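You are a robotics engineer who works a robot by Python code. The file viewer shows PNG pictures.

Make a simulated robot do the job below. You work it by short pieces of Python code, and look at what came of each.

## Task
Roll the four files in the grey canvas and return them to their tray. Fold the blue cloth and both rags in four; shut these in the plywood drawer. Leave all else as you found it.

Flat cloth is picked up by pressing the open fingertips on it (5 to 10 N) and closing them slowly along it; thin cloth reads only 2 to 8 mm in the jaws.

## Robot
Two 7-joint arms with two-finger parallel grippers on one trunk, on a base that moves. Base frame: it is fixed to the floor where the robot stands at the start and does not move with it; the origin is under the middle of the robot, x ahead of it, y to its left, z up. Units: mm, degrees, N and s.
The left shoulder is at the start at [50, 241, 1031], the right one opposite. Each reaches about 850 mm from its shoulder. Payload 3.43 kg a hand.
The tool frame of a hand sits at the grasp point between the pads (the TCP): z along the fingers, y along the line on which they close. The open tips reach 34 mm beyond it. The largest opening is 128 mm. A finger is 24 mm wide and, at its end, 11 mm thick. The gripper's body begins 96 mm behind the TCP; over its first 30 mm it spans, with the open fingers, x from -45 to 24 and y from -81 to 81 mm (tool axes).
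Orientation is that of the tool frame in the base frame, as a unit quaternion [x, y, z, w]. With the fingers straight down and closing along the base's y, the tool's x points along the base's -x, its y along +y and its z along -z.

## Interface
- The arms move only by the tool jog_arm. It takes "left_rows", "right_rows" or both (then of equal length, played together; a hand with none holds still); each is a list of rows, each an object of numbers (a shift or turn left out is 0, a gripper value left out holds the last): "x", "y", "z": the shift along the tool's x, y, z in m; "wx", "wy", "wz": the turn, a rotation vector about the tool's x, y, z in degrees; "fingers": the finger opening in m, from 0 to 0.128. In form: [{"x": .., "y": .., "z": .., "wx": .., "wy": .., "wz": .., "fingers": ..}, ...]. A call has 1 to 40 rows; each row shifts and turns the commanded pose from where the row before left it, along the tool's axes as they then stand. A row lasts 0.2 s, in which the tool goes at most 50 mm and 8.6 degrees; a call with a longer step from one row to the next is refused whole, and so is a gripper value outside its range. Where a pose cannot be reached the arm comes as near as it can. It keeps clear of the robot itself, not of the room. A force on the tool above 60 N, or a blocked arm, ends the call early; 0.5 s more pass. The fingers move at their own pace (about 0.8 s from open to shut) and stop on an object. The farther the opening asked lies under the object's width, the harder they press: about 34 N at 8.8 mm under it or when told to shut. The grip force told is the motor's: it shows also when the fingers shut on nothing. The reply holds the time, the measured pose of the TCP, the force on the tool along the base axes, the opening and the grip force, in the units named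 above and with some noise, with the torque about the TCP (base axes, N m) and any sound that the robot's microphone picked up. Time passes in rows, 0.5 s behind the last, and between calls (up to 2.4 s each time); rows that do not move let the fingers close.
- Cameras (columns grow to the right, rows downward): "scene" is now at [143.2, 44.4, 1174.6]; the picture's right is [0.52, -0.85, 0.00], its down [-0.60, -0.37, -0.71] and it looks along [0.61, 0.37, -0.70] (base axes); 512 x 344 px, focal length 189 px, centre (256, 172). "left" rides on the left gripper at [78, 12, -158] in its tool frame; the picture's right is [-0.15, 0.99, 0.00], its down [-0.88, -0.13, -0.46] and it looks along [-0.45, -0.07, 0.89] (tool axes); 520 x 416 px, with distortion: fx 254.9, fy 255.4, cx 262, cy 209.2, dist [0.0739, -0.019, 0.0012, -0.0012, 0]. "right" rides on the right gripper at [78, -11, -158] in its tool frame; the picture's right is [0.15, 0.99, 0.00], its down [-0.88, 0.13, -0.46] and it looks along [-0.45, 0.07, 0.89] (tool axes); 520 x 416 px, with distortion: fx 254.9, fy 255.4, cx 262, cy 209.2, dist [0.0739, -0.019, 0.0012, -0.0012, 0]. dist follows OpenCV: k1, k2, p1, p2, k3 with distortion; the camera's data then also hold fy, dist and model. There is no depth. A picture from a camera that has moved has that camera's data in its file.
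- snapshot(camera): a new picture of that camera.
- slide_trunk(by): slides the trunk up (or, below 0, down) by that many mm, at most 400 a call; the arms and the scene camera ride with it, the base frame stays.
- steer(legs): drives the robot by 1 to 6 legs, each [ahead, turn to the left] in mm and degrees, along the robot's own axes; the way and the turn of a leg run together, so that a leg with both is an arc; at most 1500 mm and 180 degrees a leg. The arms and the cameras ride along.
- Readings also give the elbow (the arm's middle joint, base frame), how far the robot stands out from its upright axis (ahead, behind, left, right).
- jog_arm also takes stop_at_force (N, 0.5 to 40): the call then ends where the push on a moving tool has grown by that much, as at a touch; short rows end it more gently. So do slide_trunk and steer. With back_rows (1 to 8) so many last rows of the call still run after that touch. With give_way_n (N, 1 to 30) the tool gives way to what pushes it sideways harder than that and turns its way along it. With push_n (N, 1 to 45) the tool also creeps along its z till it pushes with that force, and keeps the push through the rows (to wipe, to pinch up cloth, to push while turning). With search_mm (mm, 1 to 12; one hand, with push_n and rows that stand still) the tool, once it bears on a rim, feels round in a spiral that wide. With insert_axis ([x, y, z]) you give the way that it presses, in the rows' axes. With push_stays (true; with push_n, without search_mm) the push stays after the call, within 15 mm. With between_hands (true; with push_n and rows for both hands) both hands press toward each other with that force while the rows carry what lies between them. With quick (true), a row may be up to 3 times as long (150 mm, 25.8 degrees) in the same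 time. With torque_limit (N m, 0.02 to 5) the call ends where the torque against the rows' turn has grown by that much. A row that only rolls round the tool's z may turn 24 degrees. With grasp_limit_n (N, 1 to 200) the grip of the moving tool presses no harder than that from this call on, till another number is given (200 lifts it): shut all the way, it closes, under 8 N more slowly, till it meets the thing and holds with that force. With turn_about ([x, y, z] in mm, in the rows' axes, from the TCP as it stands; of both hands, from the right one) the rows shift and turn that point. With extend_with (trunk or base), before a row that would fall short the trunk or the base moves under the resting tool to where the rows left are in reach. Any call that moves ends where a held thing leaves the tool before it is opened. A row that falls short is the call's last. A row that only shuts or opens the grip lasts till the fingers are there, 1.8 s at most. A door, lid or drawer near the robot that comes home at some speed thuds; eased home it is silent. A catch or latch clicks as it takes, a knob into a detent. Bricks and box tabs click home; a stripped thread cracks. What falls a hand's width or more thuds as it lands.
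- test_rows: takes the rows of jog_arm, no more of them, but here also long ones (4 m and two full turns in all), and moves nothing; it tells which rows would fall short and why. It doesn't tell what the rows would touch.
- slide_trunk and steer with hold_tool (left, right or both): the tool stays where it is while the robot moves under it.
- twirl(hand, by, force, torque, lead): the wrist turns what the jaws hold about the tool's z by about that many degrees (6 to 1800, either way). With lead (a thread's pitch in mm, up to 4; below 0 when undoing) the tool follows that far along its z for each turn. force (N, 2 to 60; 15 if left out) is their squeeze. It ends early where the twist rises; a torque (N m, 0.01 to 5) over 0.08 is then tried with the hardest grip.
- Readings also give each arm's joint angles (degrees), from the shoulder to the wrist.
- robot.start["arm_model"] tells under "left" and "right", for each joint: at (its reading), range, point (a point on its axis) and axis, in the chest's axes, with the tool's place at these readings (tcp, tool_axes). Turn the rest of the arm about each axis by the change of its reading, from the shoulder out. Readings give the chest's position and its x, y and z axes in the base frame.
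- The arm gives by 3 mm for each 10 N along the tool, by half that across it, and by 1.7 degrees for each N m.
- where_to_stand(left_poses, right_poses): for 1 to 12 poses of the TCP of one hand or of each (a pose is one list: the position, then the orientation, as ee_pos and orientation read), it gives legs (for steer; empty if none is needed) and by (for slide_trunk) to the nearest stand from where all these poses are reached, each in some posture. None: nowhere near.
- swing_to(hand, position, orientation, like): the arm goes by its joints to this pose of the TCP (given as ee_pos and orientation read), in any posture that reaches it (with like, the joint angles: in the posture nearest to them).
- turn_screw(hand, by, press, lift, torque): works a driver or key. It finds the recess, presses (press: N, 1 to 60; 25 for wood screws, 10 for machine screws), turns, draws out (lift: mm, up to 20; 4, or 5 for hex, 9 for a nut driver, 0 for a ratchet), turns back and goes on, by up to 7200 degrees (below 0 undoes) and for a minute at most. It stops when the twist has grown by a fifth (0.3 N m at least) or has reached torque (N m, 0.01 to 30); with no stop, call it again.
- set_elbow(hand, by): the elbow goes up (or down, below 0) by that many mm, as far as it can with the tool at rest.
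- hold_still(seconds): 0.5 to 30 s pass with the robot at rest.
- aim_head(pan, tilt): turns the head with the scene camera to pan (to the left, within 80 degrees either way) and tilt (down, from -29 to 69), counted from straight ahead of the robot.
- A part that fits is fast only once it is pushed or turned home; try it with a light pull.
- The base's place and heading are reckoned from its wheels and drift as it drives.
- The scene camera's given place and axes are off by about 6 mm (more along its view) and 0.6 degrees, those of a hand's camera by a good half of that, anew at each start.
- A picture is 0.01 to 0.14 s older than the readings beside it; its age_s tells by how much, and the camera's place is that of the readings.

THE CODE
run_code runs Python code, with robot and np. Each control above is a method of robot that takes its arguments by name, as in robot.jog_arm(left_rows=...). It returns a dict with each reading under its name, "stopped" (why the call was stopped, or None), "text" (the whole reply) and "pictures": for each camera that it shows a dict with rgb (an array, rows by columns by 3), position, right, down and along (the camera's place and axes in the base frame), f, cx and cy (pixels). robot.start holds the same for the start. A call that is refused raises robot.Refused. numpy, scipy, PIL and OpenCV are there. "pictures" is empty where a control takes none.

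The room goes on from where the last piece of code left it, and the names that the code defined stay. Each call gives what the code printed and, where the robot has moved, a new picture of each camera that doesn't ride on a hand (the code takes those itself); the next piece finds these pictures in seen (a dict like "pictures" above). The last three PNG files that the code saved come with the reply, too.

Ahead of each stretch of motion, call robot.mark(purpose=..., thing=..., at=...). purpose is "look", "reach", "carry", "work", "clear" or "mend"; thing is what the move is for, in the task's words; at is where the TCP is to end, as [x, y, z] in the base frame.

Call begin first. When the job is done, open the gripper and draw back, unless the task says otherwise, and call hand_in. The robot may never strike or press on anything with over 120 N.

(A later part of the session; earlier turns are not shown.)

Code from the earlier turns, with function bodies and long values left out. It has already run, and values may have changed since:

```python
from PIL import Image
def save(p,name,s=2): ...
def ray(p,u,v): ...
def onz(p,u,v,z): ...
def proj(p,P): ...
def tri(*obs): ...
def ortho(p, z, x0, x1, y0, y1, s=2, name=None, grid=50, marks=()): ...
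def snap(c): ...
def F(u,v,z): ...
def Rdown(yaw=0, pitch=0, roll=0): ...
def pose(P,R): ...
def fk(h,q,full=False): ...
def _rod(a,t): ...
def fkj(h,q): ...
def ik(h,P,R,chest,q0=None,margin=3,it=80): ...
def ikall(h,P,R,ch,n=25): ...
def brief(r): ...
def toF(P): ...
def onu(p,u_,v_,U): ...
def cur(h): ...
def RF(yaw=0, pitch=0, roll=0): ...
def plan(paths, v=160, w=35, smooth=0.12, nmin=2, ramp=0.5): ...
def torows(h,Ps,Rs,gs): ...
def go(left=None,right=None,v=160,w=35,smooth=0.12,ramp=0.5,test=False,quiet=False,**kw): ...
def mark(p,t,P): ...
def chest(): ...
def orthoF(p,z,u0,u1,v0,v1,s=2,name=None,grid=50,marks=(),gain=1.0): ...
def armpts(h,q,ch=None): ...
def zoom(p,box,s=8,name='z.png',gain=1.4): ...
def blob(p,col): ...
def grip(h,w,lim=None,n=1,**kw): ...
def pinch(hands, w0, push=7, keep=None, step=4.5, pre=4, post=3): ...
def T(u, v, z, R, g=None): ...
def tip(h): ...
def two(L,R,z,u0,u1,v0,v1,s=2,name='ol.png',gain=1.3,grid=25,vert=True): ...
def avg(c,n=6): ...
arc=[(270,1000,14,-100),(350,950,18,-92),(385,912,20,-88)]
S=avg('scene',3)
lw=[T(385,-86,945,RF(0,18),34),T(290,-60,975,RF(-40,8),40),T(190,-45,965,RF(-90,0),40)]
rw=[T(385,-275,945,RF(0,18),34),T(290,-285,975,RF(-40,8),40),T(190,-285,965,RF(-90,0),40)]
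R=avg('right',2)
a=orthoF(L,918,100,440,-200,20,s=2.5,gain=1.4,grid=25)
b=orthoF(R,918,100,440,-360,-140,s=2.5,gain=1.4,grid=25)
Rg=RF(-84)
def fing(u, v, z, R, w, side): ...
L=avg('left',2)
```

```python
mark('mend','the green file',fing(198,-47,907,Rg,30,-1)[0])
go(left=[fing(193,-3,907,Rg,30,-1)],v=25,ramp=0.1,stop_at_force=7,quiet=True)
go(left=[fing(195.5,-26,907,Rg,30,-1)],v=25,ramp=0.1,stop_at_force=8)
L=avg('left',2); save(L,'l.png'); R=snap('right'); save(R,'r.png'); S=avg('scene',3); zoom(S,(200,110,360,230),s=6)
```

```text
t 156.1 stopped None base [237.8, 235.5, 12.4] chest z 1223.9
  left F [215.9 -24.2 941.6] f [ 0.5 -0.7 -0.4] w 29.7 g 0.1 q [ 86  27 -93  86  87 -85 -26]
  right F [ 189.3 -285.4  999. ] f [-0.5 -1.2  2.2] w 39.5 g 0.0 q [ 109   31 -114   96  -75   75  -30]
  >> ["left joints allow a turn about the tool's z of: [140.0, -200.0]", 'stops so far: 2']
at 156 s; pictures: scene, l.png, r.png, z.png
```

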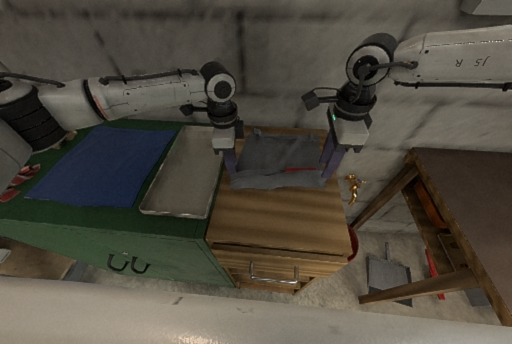

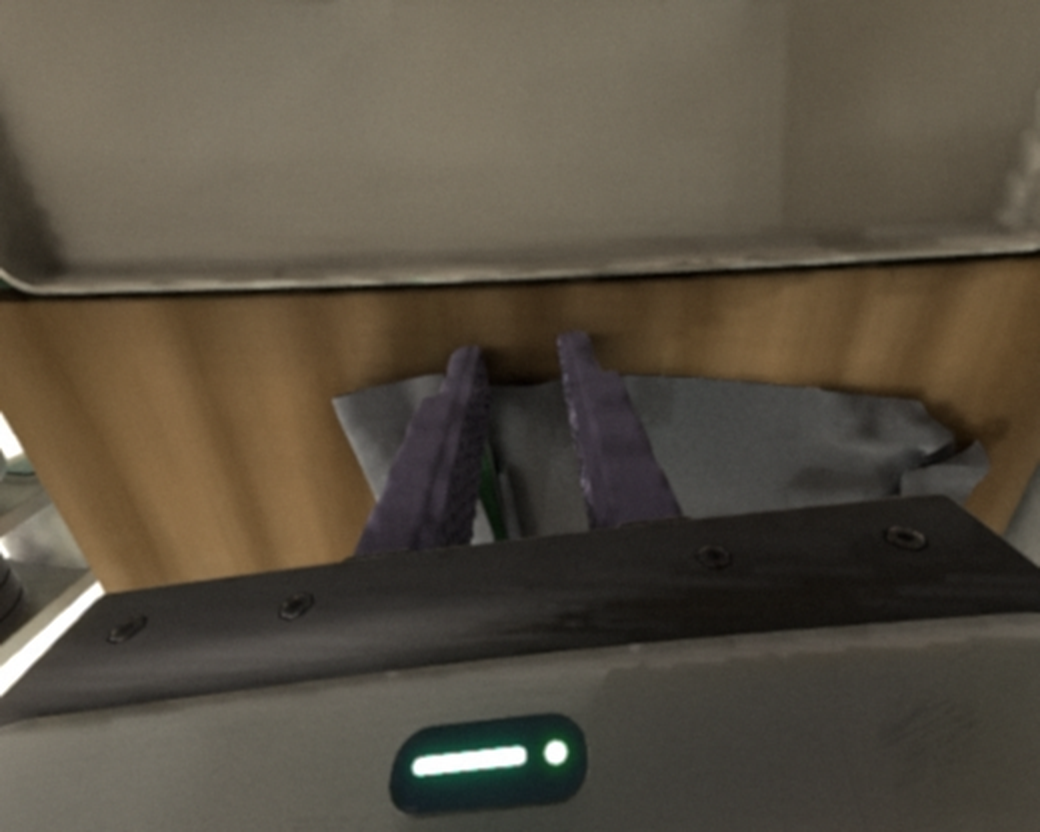

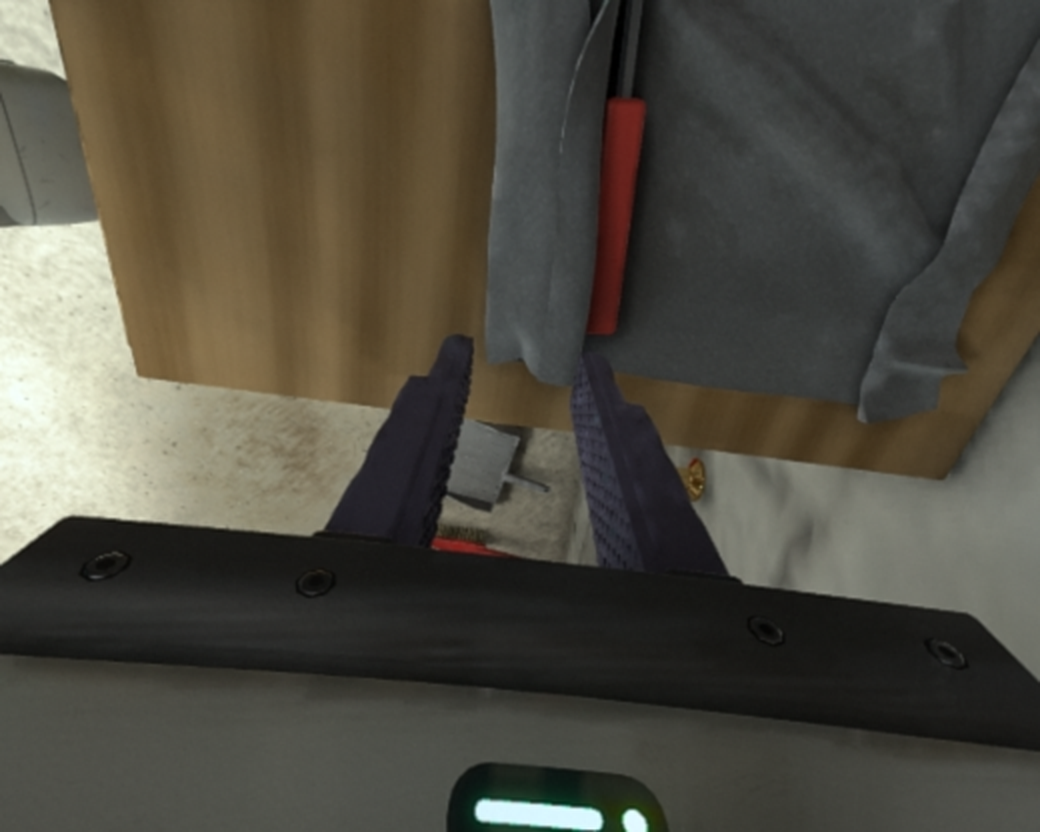

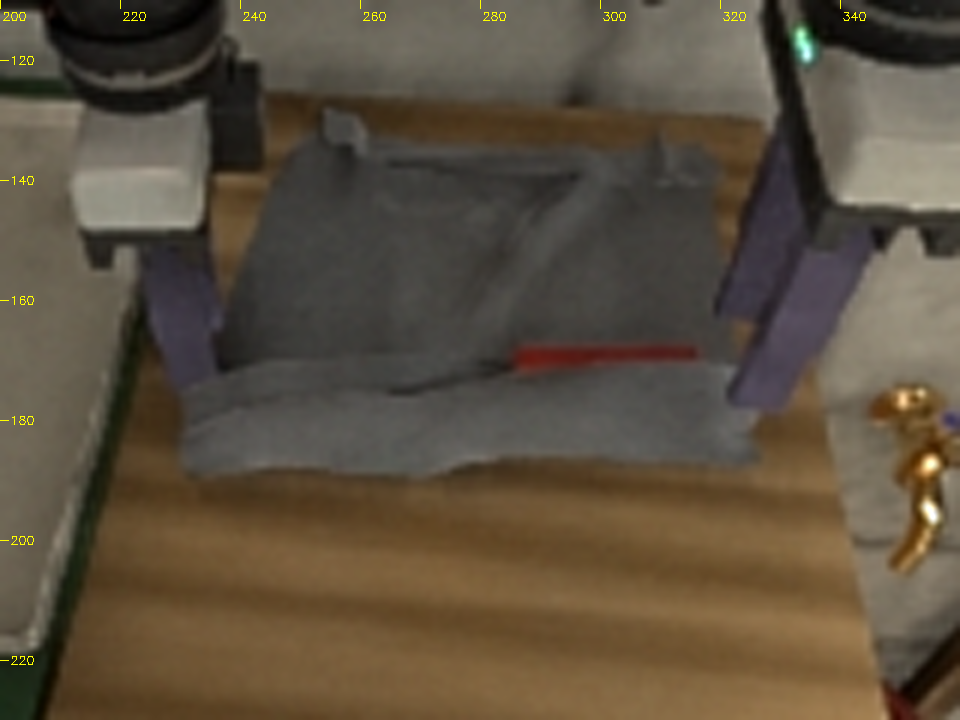

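```python
go(left=[fing(197.5,-51,907,Rg,30,-1)],v=25,ramp=0.1,stop_at_force=8)
go(left=[fing(202,-47,910,Rg,30,-1),fing(206,-47,945,Rg,30,-1),T(260,-70,975,RF(-70,4),30)],v=70,w=30)
L=avg('left',2); save(L,'l.png'); S=avg('scene',3); zoom(S,(200,110,360,230),s=6)
orthoF(L,910,100,440,-250,40,s=3,gain=1.4,grid=25,name='ol.png');
```

```text
t 157.9 stopped None base [237.8, 235.4, 12.4] chest z 1223.9
  left F [218.3 -48.3 941.5] f [ 0.1 -0.9 -1.3] w 29.7 g 0.1 q [ 86  22 -92  82  87 -86 -24]
  right F [ 189.3 -285.3  999.1] f [-1.  -1.2  0.1] w 39.5 g 0.2 q [ 109   31 -114   96  -75   75  -30]
  >> ["left joints allow a turn about the tool's z of: [140.0, -200.0]", 'stops so far: 2']
t 160.3 stopped None base [237.8, 235.5, 12.4] chest z 1225.2
  left F [ 257.7  -70.9 1008. ] f [-0.9 -0.6 -0.5] w 29.7 g 0.1 q [ 92  17 -90  74  88 -89 -13]
  right F [ 189.4 -285.6  998.9] f [-2.1 -1.6  1.8] w 39.5 g 0.1 q [ 109   31 -114   96  -75   75  -30]
  >> ["left joints allow a turn about the tool's z of: [150.0, -180.0]", 'stops so far: 2']
at 160 s; pictures: scene, l.png, z.png, ol.png
```

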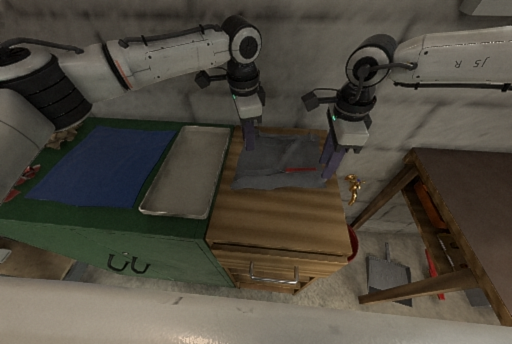

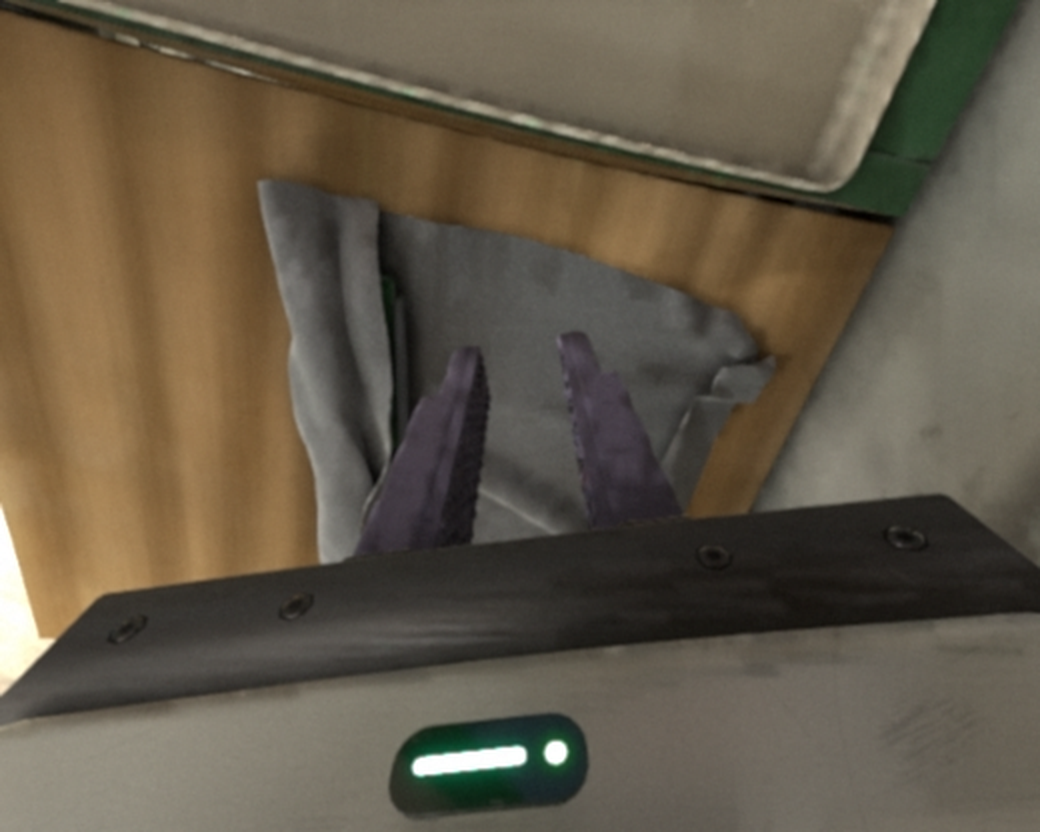

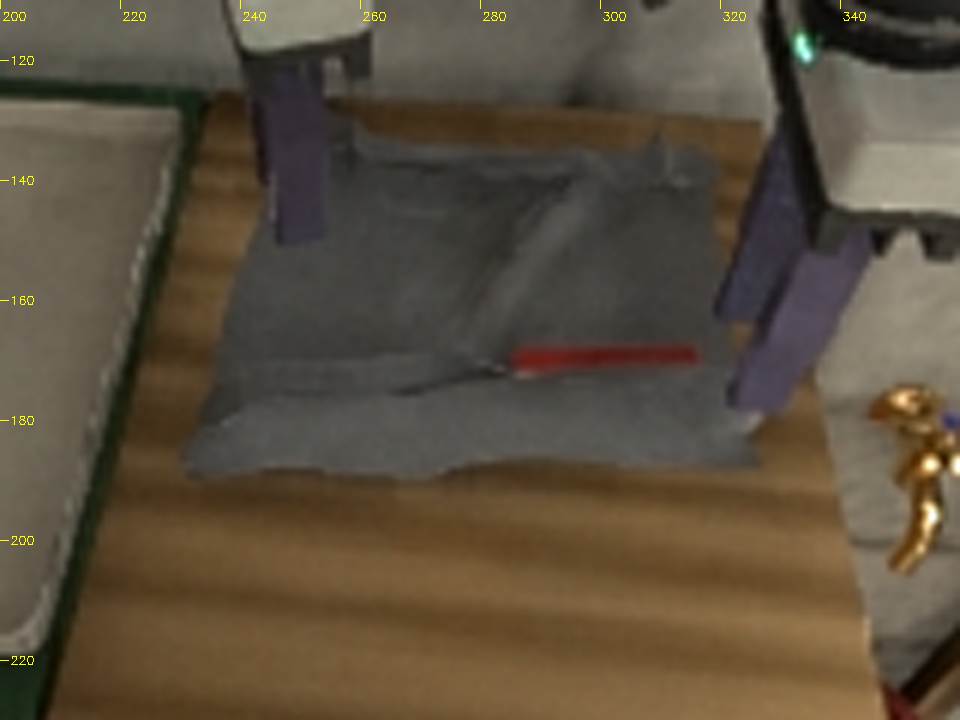

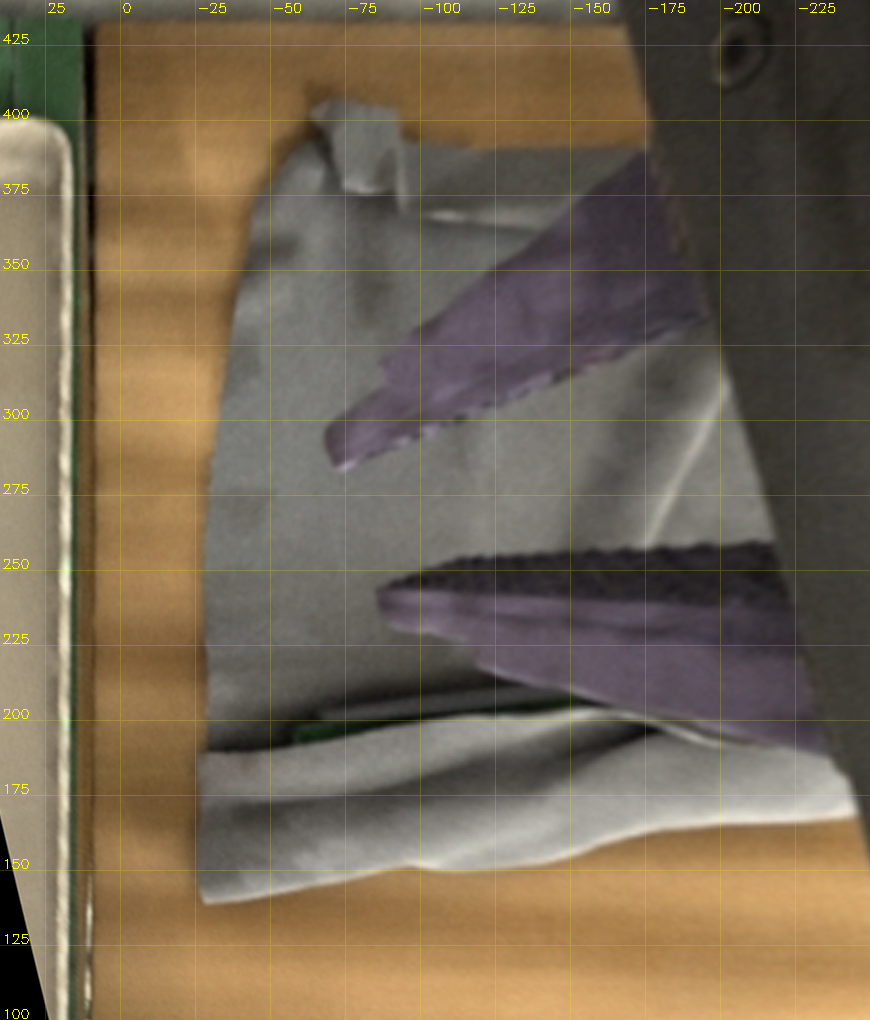

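```python
lw=[T(320,-64,955,RF(-35,10),30),T(378,-64,935,RF(0,15)),T(381,-64,910,RF(0,15))]
rw=[T(290,-285,955,RF(-45,8),30),T(378,-280,935,RF(0,15)),T(381,-280,910,RF(0,15))]
mark('mend','the grey canvas, far edge',lw[-1][0])
go(left=lw,right=rw,v=110,w=42,quiet=True)
mark('work','the grey canvas',lw[-1][0])
pinch(['left','right'],30,push=5,keep={'left':0,'right':0},step=6,pre=4,post=3)
print(tip('left'),tip('right'))
vl=tip('left')[1]; vr=tip('right')[1]
lw=[T(372,vl,928,RF(0,15)),T(325,vl,975,RF(0,15)),T(240,vl,1010,RF(0,10)),T(150,vl,1020,RF(0,4))]
rw=[T(372,vr,928,RF(0,15)),T(330,vr,972,RF(0,15)),T(255,vr,1000,RF(0,10)),T(175,vr,1008,RF(0,4))]
go(left=lw,right=rw,v=100,w=20,smooth=0.25)
L=snap('left'); R=snap('right'); save(L,'l.png'); save(R,'r.png'); S=avg('scene',3); zoom(S,(180,110,380,250),s=5)
```

```text
t 171.4 stopped None base [237.8, 235.4, 12.4] chest z 1225.4
  left F [374.8 -65.4 936.6] f [-1.7 -0.3  4.3] w 8.4 g 7.6 q [ 83   5 -89  44  76 -73  40]
  right F [ 373.2 -278.1  939.4] f [-1.5  2.3  5.4] w 2.8 g 29.2 q [  92   15 -109   54  -87   65 -139]
  >> ["left joints allow a turn about the tool's z of: [210.0, -130.0]", "right joints allow a turn about the tool's z of: [310.0, -30.0]", 'stops so far: 2']
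[383.8 -65.5 903.8] [ 382.3 -277.9  906.6]
t 175.1 stopped None base [237.8, 235.4, 12.4] chest z 1226.3
  left F [ 148.8  -64.  1050.1] f [ 0.6  0.4 -1. ] w 8.4 g 7.4 q [ 93  26 -83 103  91 -97  76]
  right F [ 173.7 -279.  1041.3] f [ 0.7 -1.   0.3] w 2.8 g 29.5 q [ 110   34 -106  102  -78   81 -114]
  >> ["left joints allow a turn about the tool's z of: [240.0, -90.0]", "right joints allow a turn about the tool's z of: [300.0, -60.0]", 'stops so far: 2']
  ! left off by [ 0.8  1.7 -3.8]
at 175 s; pictures: scene, l.png, r.png, z.png
```

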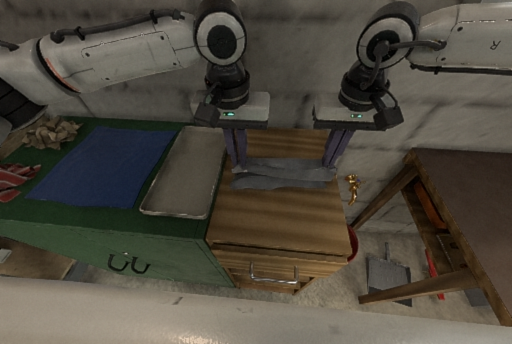

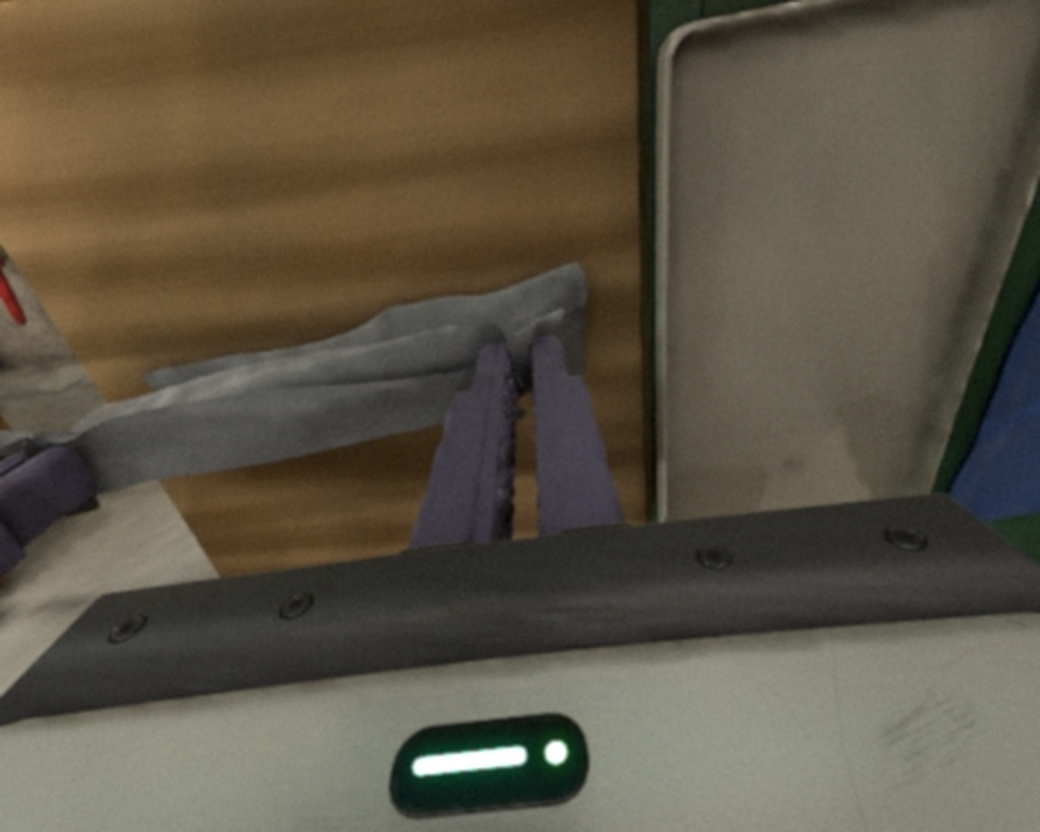

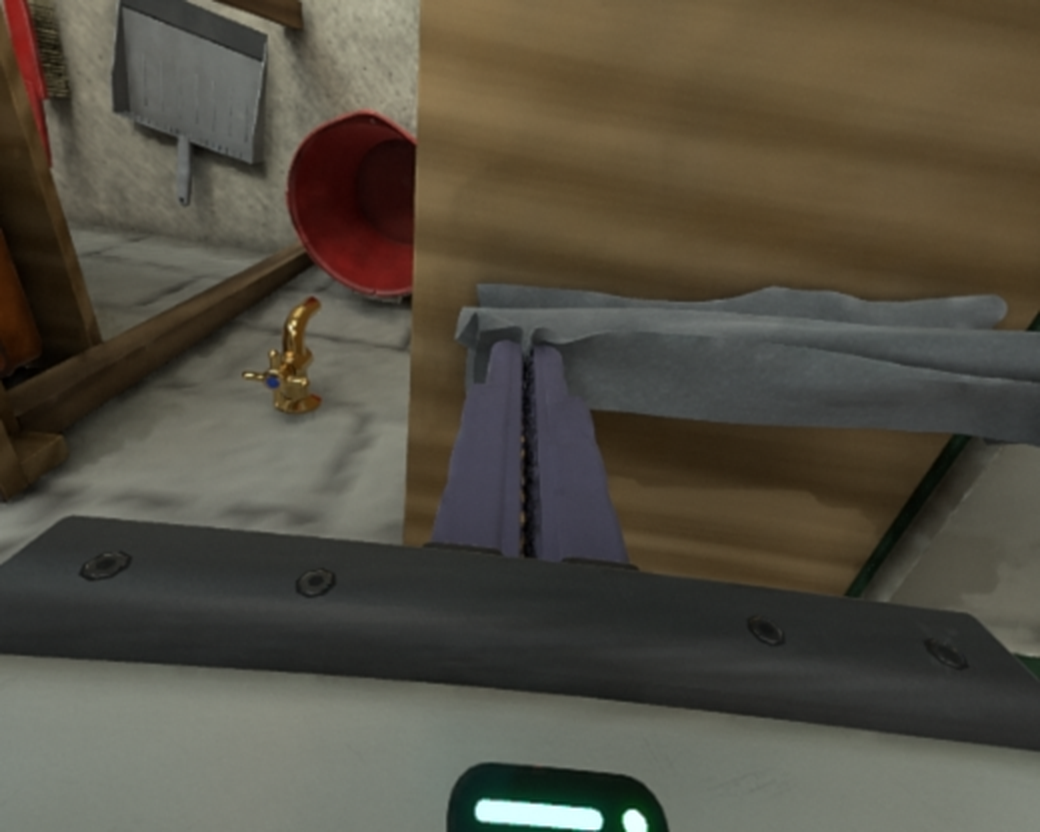

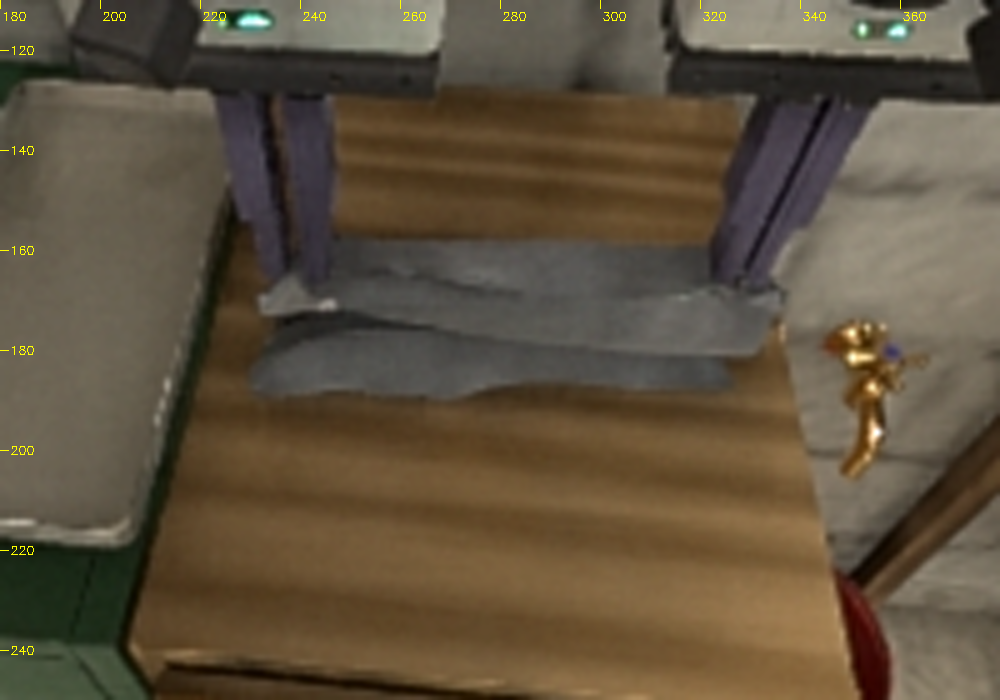

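```python
lw=[T(105,-62,1000,RF(0,2)),T(78,-62,965,RF(0,0))]
rw=[T(120,-282,992,RF(0,2)),T(88,-284,960,RF(0,0))]
go(left=lw,right=rw,v=70,w=20,smooth=0.25)
L=snap('left'); R=snap('right'); save(L,'l.png'); save(R,'r.png'); S=avg('scene',3); 
orthoF(S,915,0,300,-360,20,s=3,name='ol.png',gain=1.6,grid=25);
```

```text
t 177.5 stopped None base [237.8, 235.5, 12.4] chest z 1225.7
  left F [ 78.3 -62.7 999.1] f [ 0.5 -3.3  0.6] w 8.4 g 7.4 q [ 87  30 -85 116  90 -94  86]
  right F [  88.3 -284.1  993.6] f [-0.6 -0.6  0.9] w 2.8 g 28.9 q [ 108   39 -109  120  -82   76 -102]
  >> ["left joints allow a turn about the tool's z of: [250.0, -80.0]", "right joints allow a turn about the tool's z of: [290.0, -70.0]", 'stops so far: 2']
at 177 s; pictures: scene, l.png, r.png, ol.png
```

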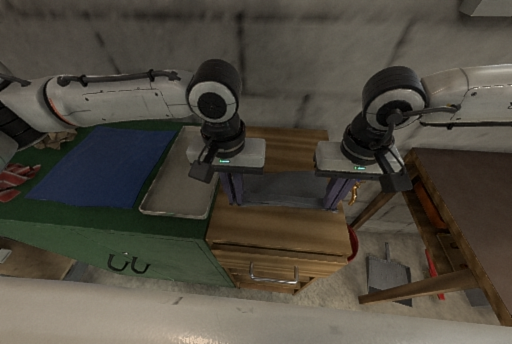

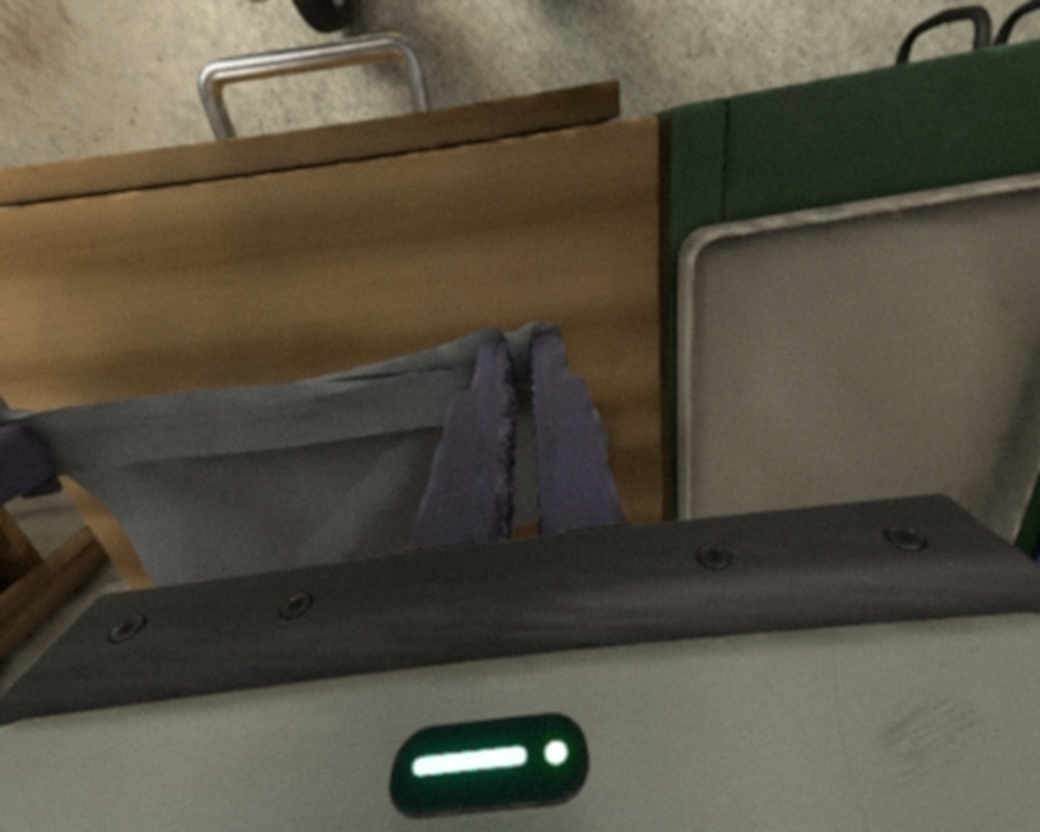

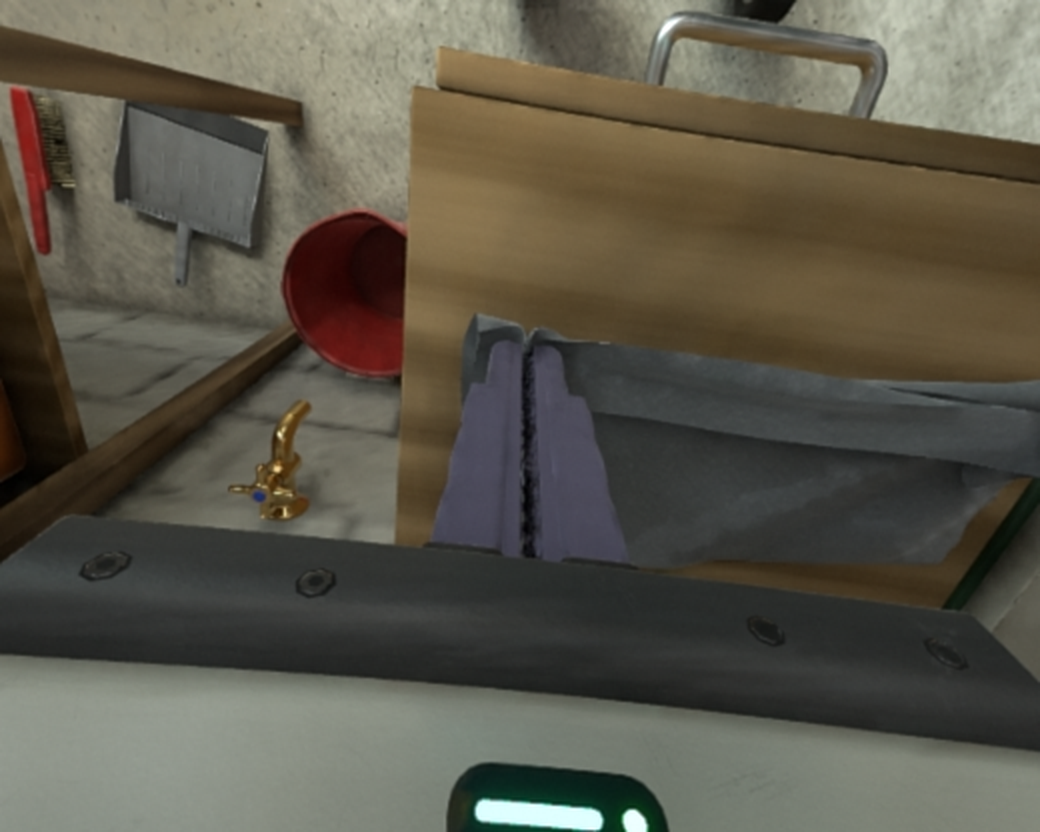

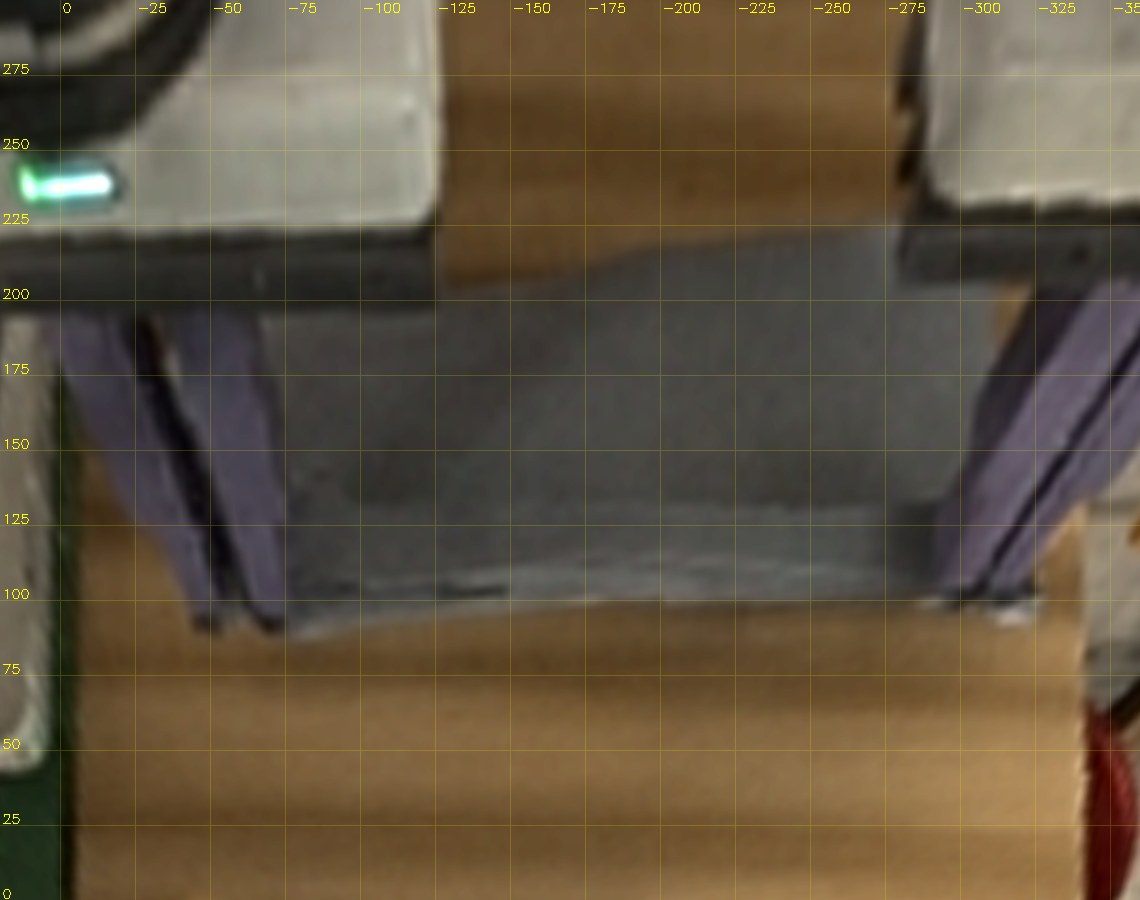

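```python
lw=[T(76,-62,945,RF(0,0)),T(80,-62,914,RF(0,0))]
rw=[T(62,-284,945,RF(0,0)),T(66,-284,912,RF(0,0))]
go(left=lw,right=rw,v=50,w=20,smooth=0.2,quiet=True)
mark('clear','the grey canvas',T(80,-62,950,RF(0))[0])
grip('both',32)
lw=[T(80,-62,948,RF(0),45),T(120,-75,975,RF(-45,0),70),T(168,-95,965,RF(-90,0),80)]
rw=[T(66,-284,948,RF(0),45),T(115,-275,975,RF(-45,0),70),T(168,-258,965,RF(-90,0),80)]
t=go(left=lw,right=rw,test=True,v=120,w=42)
if 'every row is in reach' in t['text']:
    mark('reach','the roll',lw[-1][0])
    go(left=lw,right=rw,v=120,w=42)
    L=avg('left',2); R=avg('right',2); S=avg('scene',3); zoom(S,(190,130,370,260),s=6)
    a=orthoF(L,920,20,260,-200,20,s=2.5,gain=1.4,grid=25); b=orthoF(R,920,20,260,-360,-140,s=2.5,gain=1.4,grid=25); Image.fromarray(np.hstack([a,b])).save('ol.png')
```

```text
t 180.5 stopped None base [237.8, 235.5, 12.4] chest z 1225.7
  left F [ 80.  -61.4 947.7] f [-1.  -1.8  3. ] w 32.5 g 0.1 q [ 82  30 -89 116  82 -90  85]
  right F [  66.  -285.1  946.3] f [ 0.2 -0.4  1.4] w 31.8 g 0.0 q [ 103   39 -113  124  -90   72  -97]
  >> ["left joints allow a turn about the tool's z of: [250.0, -90.0]", "right joints allow a turn about the tool's z of: [270.0, -70.0]", 'stops so far: 2']
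15 rows; every row is in reach
t 184.1 stopped None base [237.8, 235.5, 12.4] chest z 1224.7
  left F [167.9 -96.5 998.9] f [-0.3  1.6  0.9] w 80.5 g 0.0 q [ 88  19 -86  92  88 -94 -18]
  right F [ 167.9 -257.5  999.7] f [ 0.8 -0.6  0.6] w 79.8 g 0.0 q [ 109   28 -112   99  -75   75  -24]
  >> ["left joints allow a turn about the tool's z of: [150.0, -190.0]", "right joints allow a turn about the tool's z of: [210.0, -150.0]", 'stops so far: 2']
at 184 s; pictures: scene, z.png, ol.png
```

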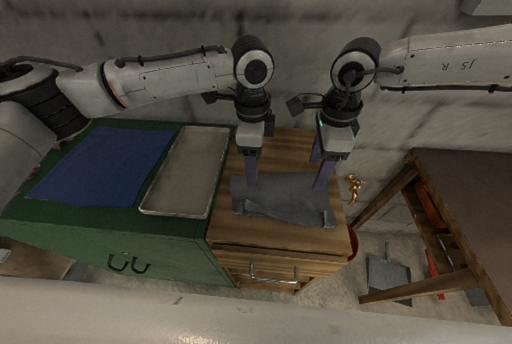

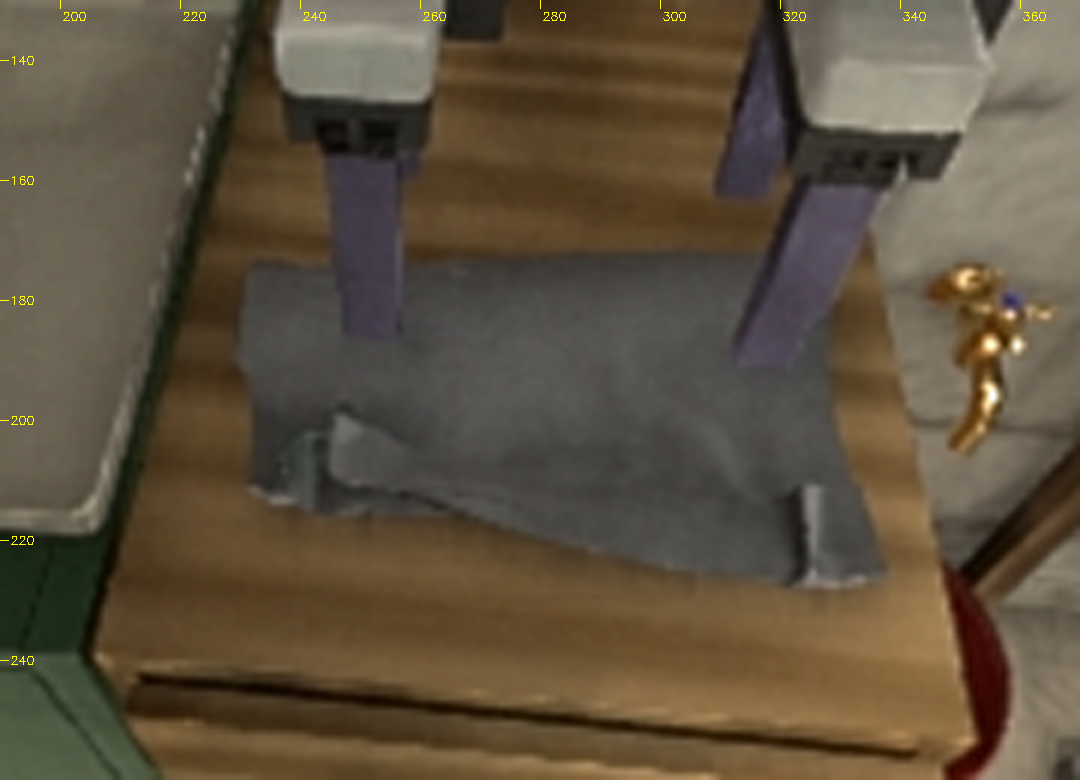

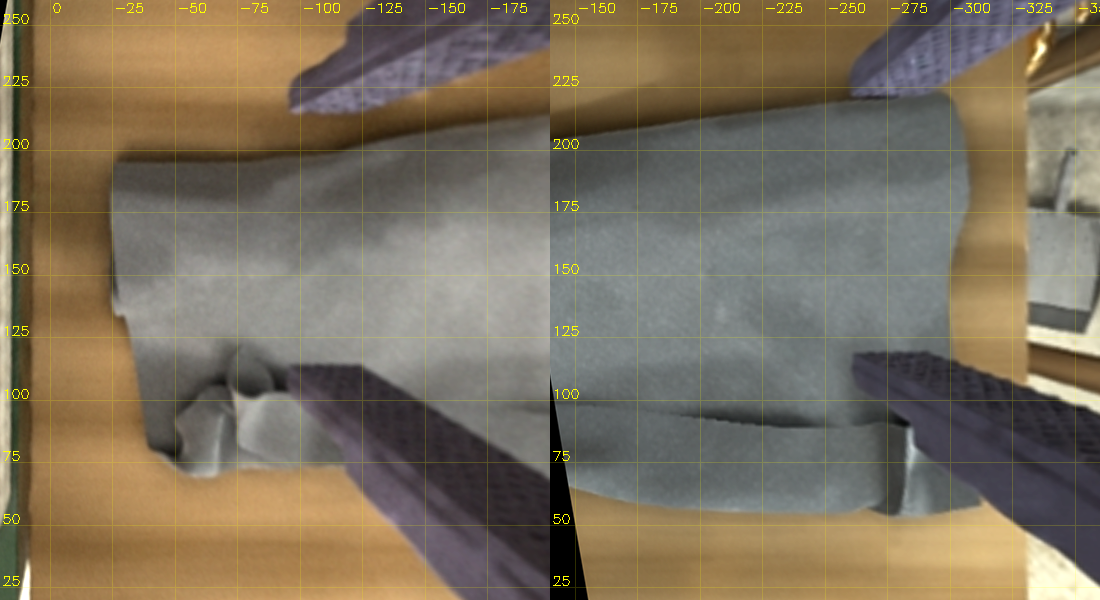

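```python
Rr=RF(-82)
go(left=[T(168,-88,935,Rr,78),T(168,-88,920,Rr)],right=[T(192,-249,935,Rr,78),T(192,-249,920,Rr)],v=60,quiet=True)
go(left=[T(168,-88,904,Rr)],right=[T(192,-249,904,Rr)],v=25,ramp=0.1,stop_at_force=8,quiet=True)
print(tip('left'),tip('right'))
rows=[{'fingers':w/1000} for w in (72,66,60,55,50,46)]+[{'x':0.}]*2
r=robot.jog_arm(left_rows=rows,right_rows=rows,grasp_limit_n=8); brief(r)
L=snap('left'); R=snap('right'); save(L,'l.png'); save(R,'r.png')
```

```text
[168.1 -88.  904.8] [ 192.1 -248.5  904.6]
t 190.6 stopped None base [237.8, 235.5, 12.4] chest z 1225.0
  left F [167.6 -88.5 938.7] f [-0.4 -3.1  1.1] w 46.5 g 3.7 q [ 83  21 -90  92  84 -88 -11]
  right F [ 191.9 -249.1  939.8] f [-1.3 -0.1  4.9] w 49.7 g 5.9 q [ 101   25 -114   92  -80   70  -34]
  >> ["left joints allow a turn about the tool's z of: [160.0, -180.0]", "right joints allow a turn about the tool's z of: [220.0, -130.0]", 'stops so far: 2']
at 191 s; pictures: scene, l.png, r.png
```

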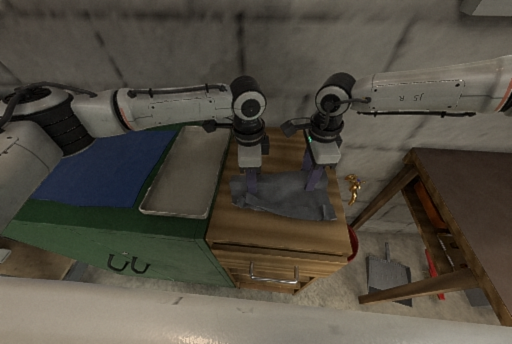

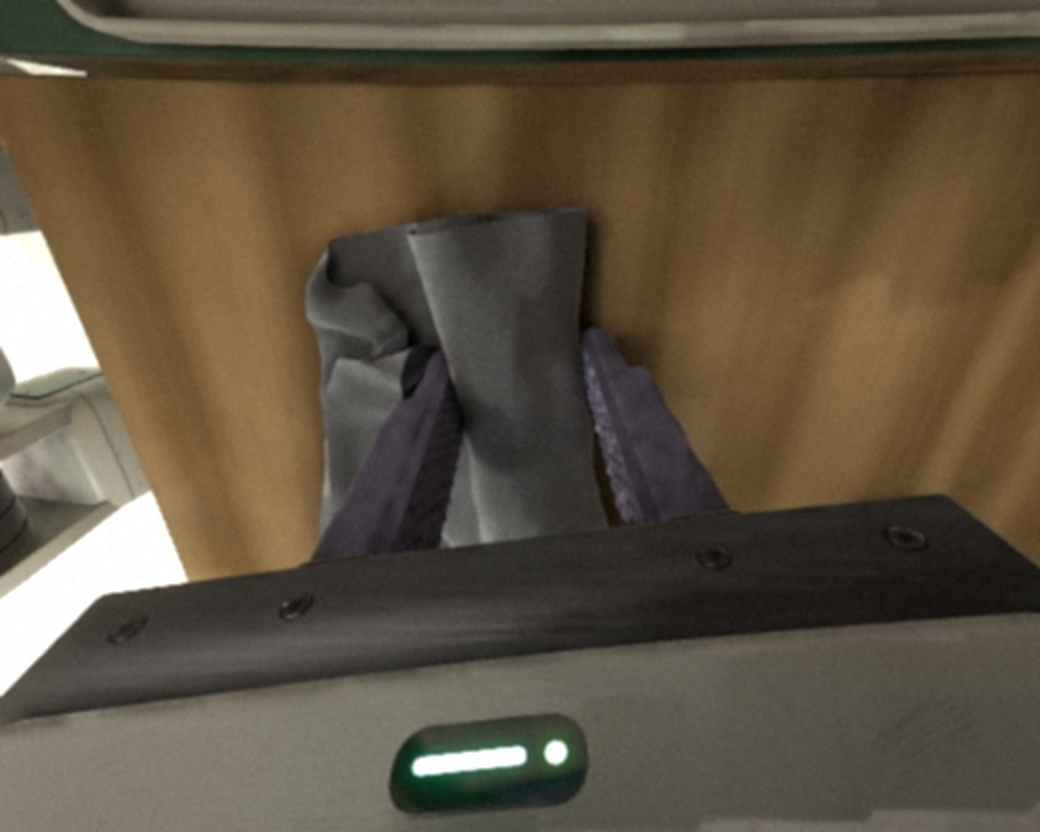

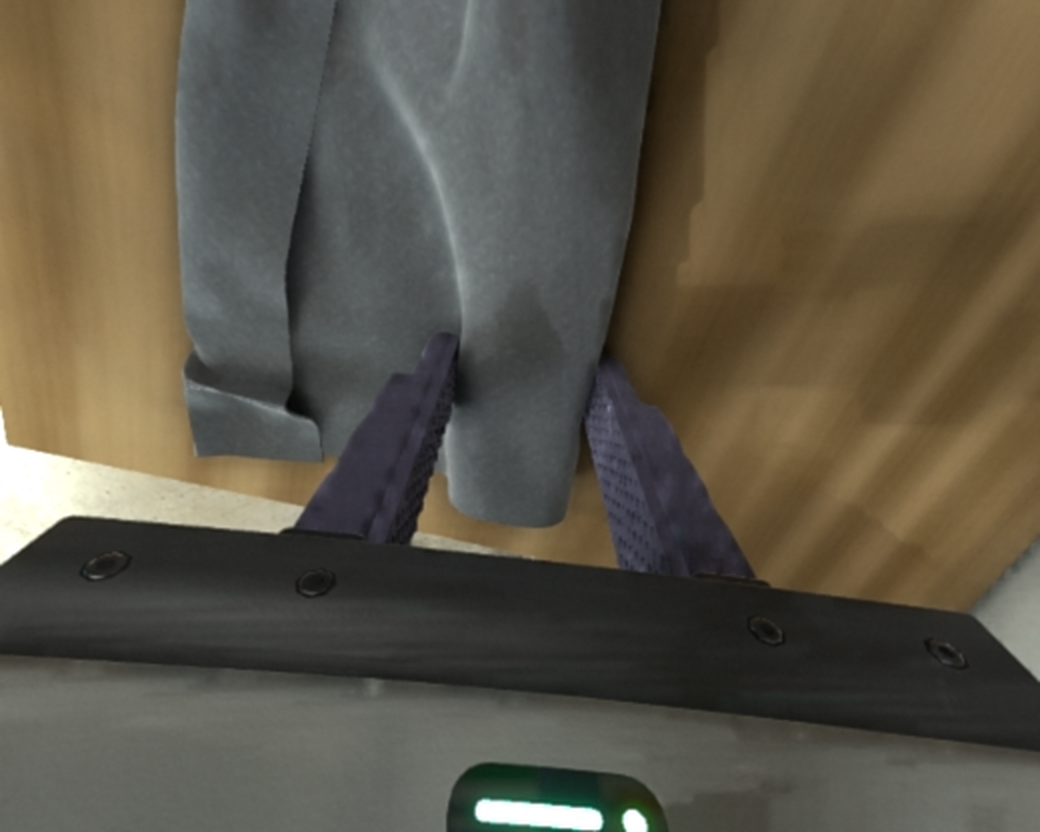

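```python
rows=[{'fingers':0.042}]+[{'x':0.}]*2
r=robot.jog_arm(left_rows=rows,right_rows=[{'fingers':0.044}]+[{'x':0.}]*2,grasp_limit_n=9); brief(r)
def pair(u,v,z,ang,pitch=0,half=81.4,gl=None,gr=None,yaw0=-90):
    # middle of the two fingertips; ang: turn of the line between the hands
    a=np.radians(ang); d=np.array([-np.sin(a),np.cos(a)])*half; R=RF(yaw0+ang,pitch)
    return T(u+d[0],v+d[1],z,R,gl),T(u-d[0],v-d[1],z,R,gr)
ps=[pair(180,-168.5,930,8.4),pair(190,-168,985,4,4),pair(215,-168,1034,0,10)]
mark('work','the roll',ps[-1][0][0])
go(left=[p[0] for p in ps],right=[p[1] for p in ps],v=70,w=15,smooth=0.2)
L=snap('left'); R=snap('right'); save(L,'l.png'); save(R,'r.png'); S=avg('scene',3); zoom(S,(190,100,390,240),s=5)
```

```text
t 192.4 stopped None base [237.8, 235.5, 12.4] chest z 1225.0
  left F [167.8 -88.5 938.8] f [-1.2 -3.2  1.1] w 43.8 g 5.7 q [ 83  21 -90  92  84 -88 -11]
  right F [ 192.3 -248.9  940.5] f [0.6 2.  5.7] w 48.3 g 6.3 q [ 101   25 -114   92  -80   71  -35]
  >> ["left joints allow a turn about the tool's z of: [160.0, -180.0]", "right joints allow a turn about the tool's z of: [220.0, -130.0]", 'stops so far: 2']
t 193.6 stopped stopped in row 5 (right hand): the held thing left the tool; the commanded pose is now the measured one base [237.8, 235.5, 12.4] chest z 1225.0
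  left F [172.2 -86.9 981.1] f [-2.  -1.3  0.9] w 42.0 g 0.1 q [ 87  21 -87  93  86 -91 -11]
  right F [ 191.7 -249.   978.4] f [-0.6 -1.1 -0.1] w 41.6 g 0.0 q [ 106   26 -113   94  -78   73  -33]
  >> ["left joints allow a turn about the tool's z of: [160.0, -180.0]", "right joints allow a turn about the tool's z of: [220.0, -140.0]", 'stops so far: 2', 'stopped in row 5 (right hand): the held thing left the tool; the commanded pose is now the measured one']
  ! left off by [-36.   -7.9 -86.4]
  ! right off by [-17.1  -3.2 -89.1]
at 194 s; pictures: scene, l.png, r.png, z.png
```

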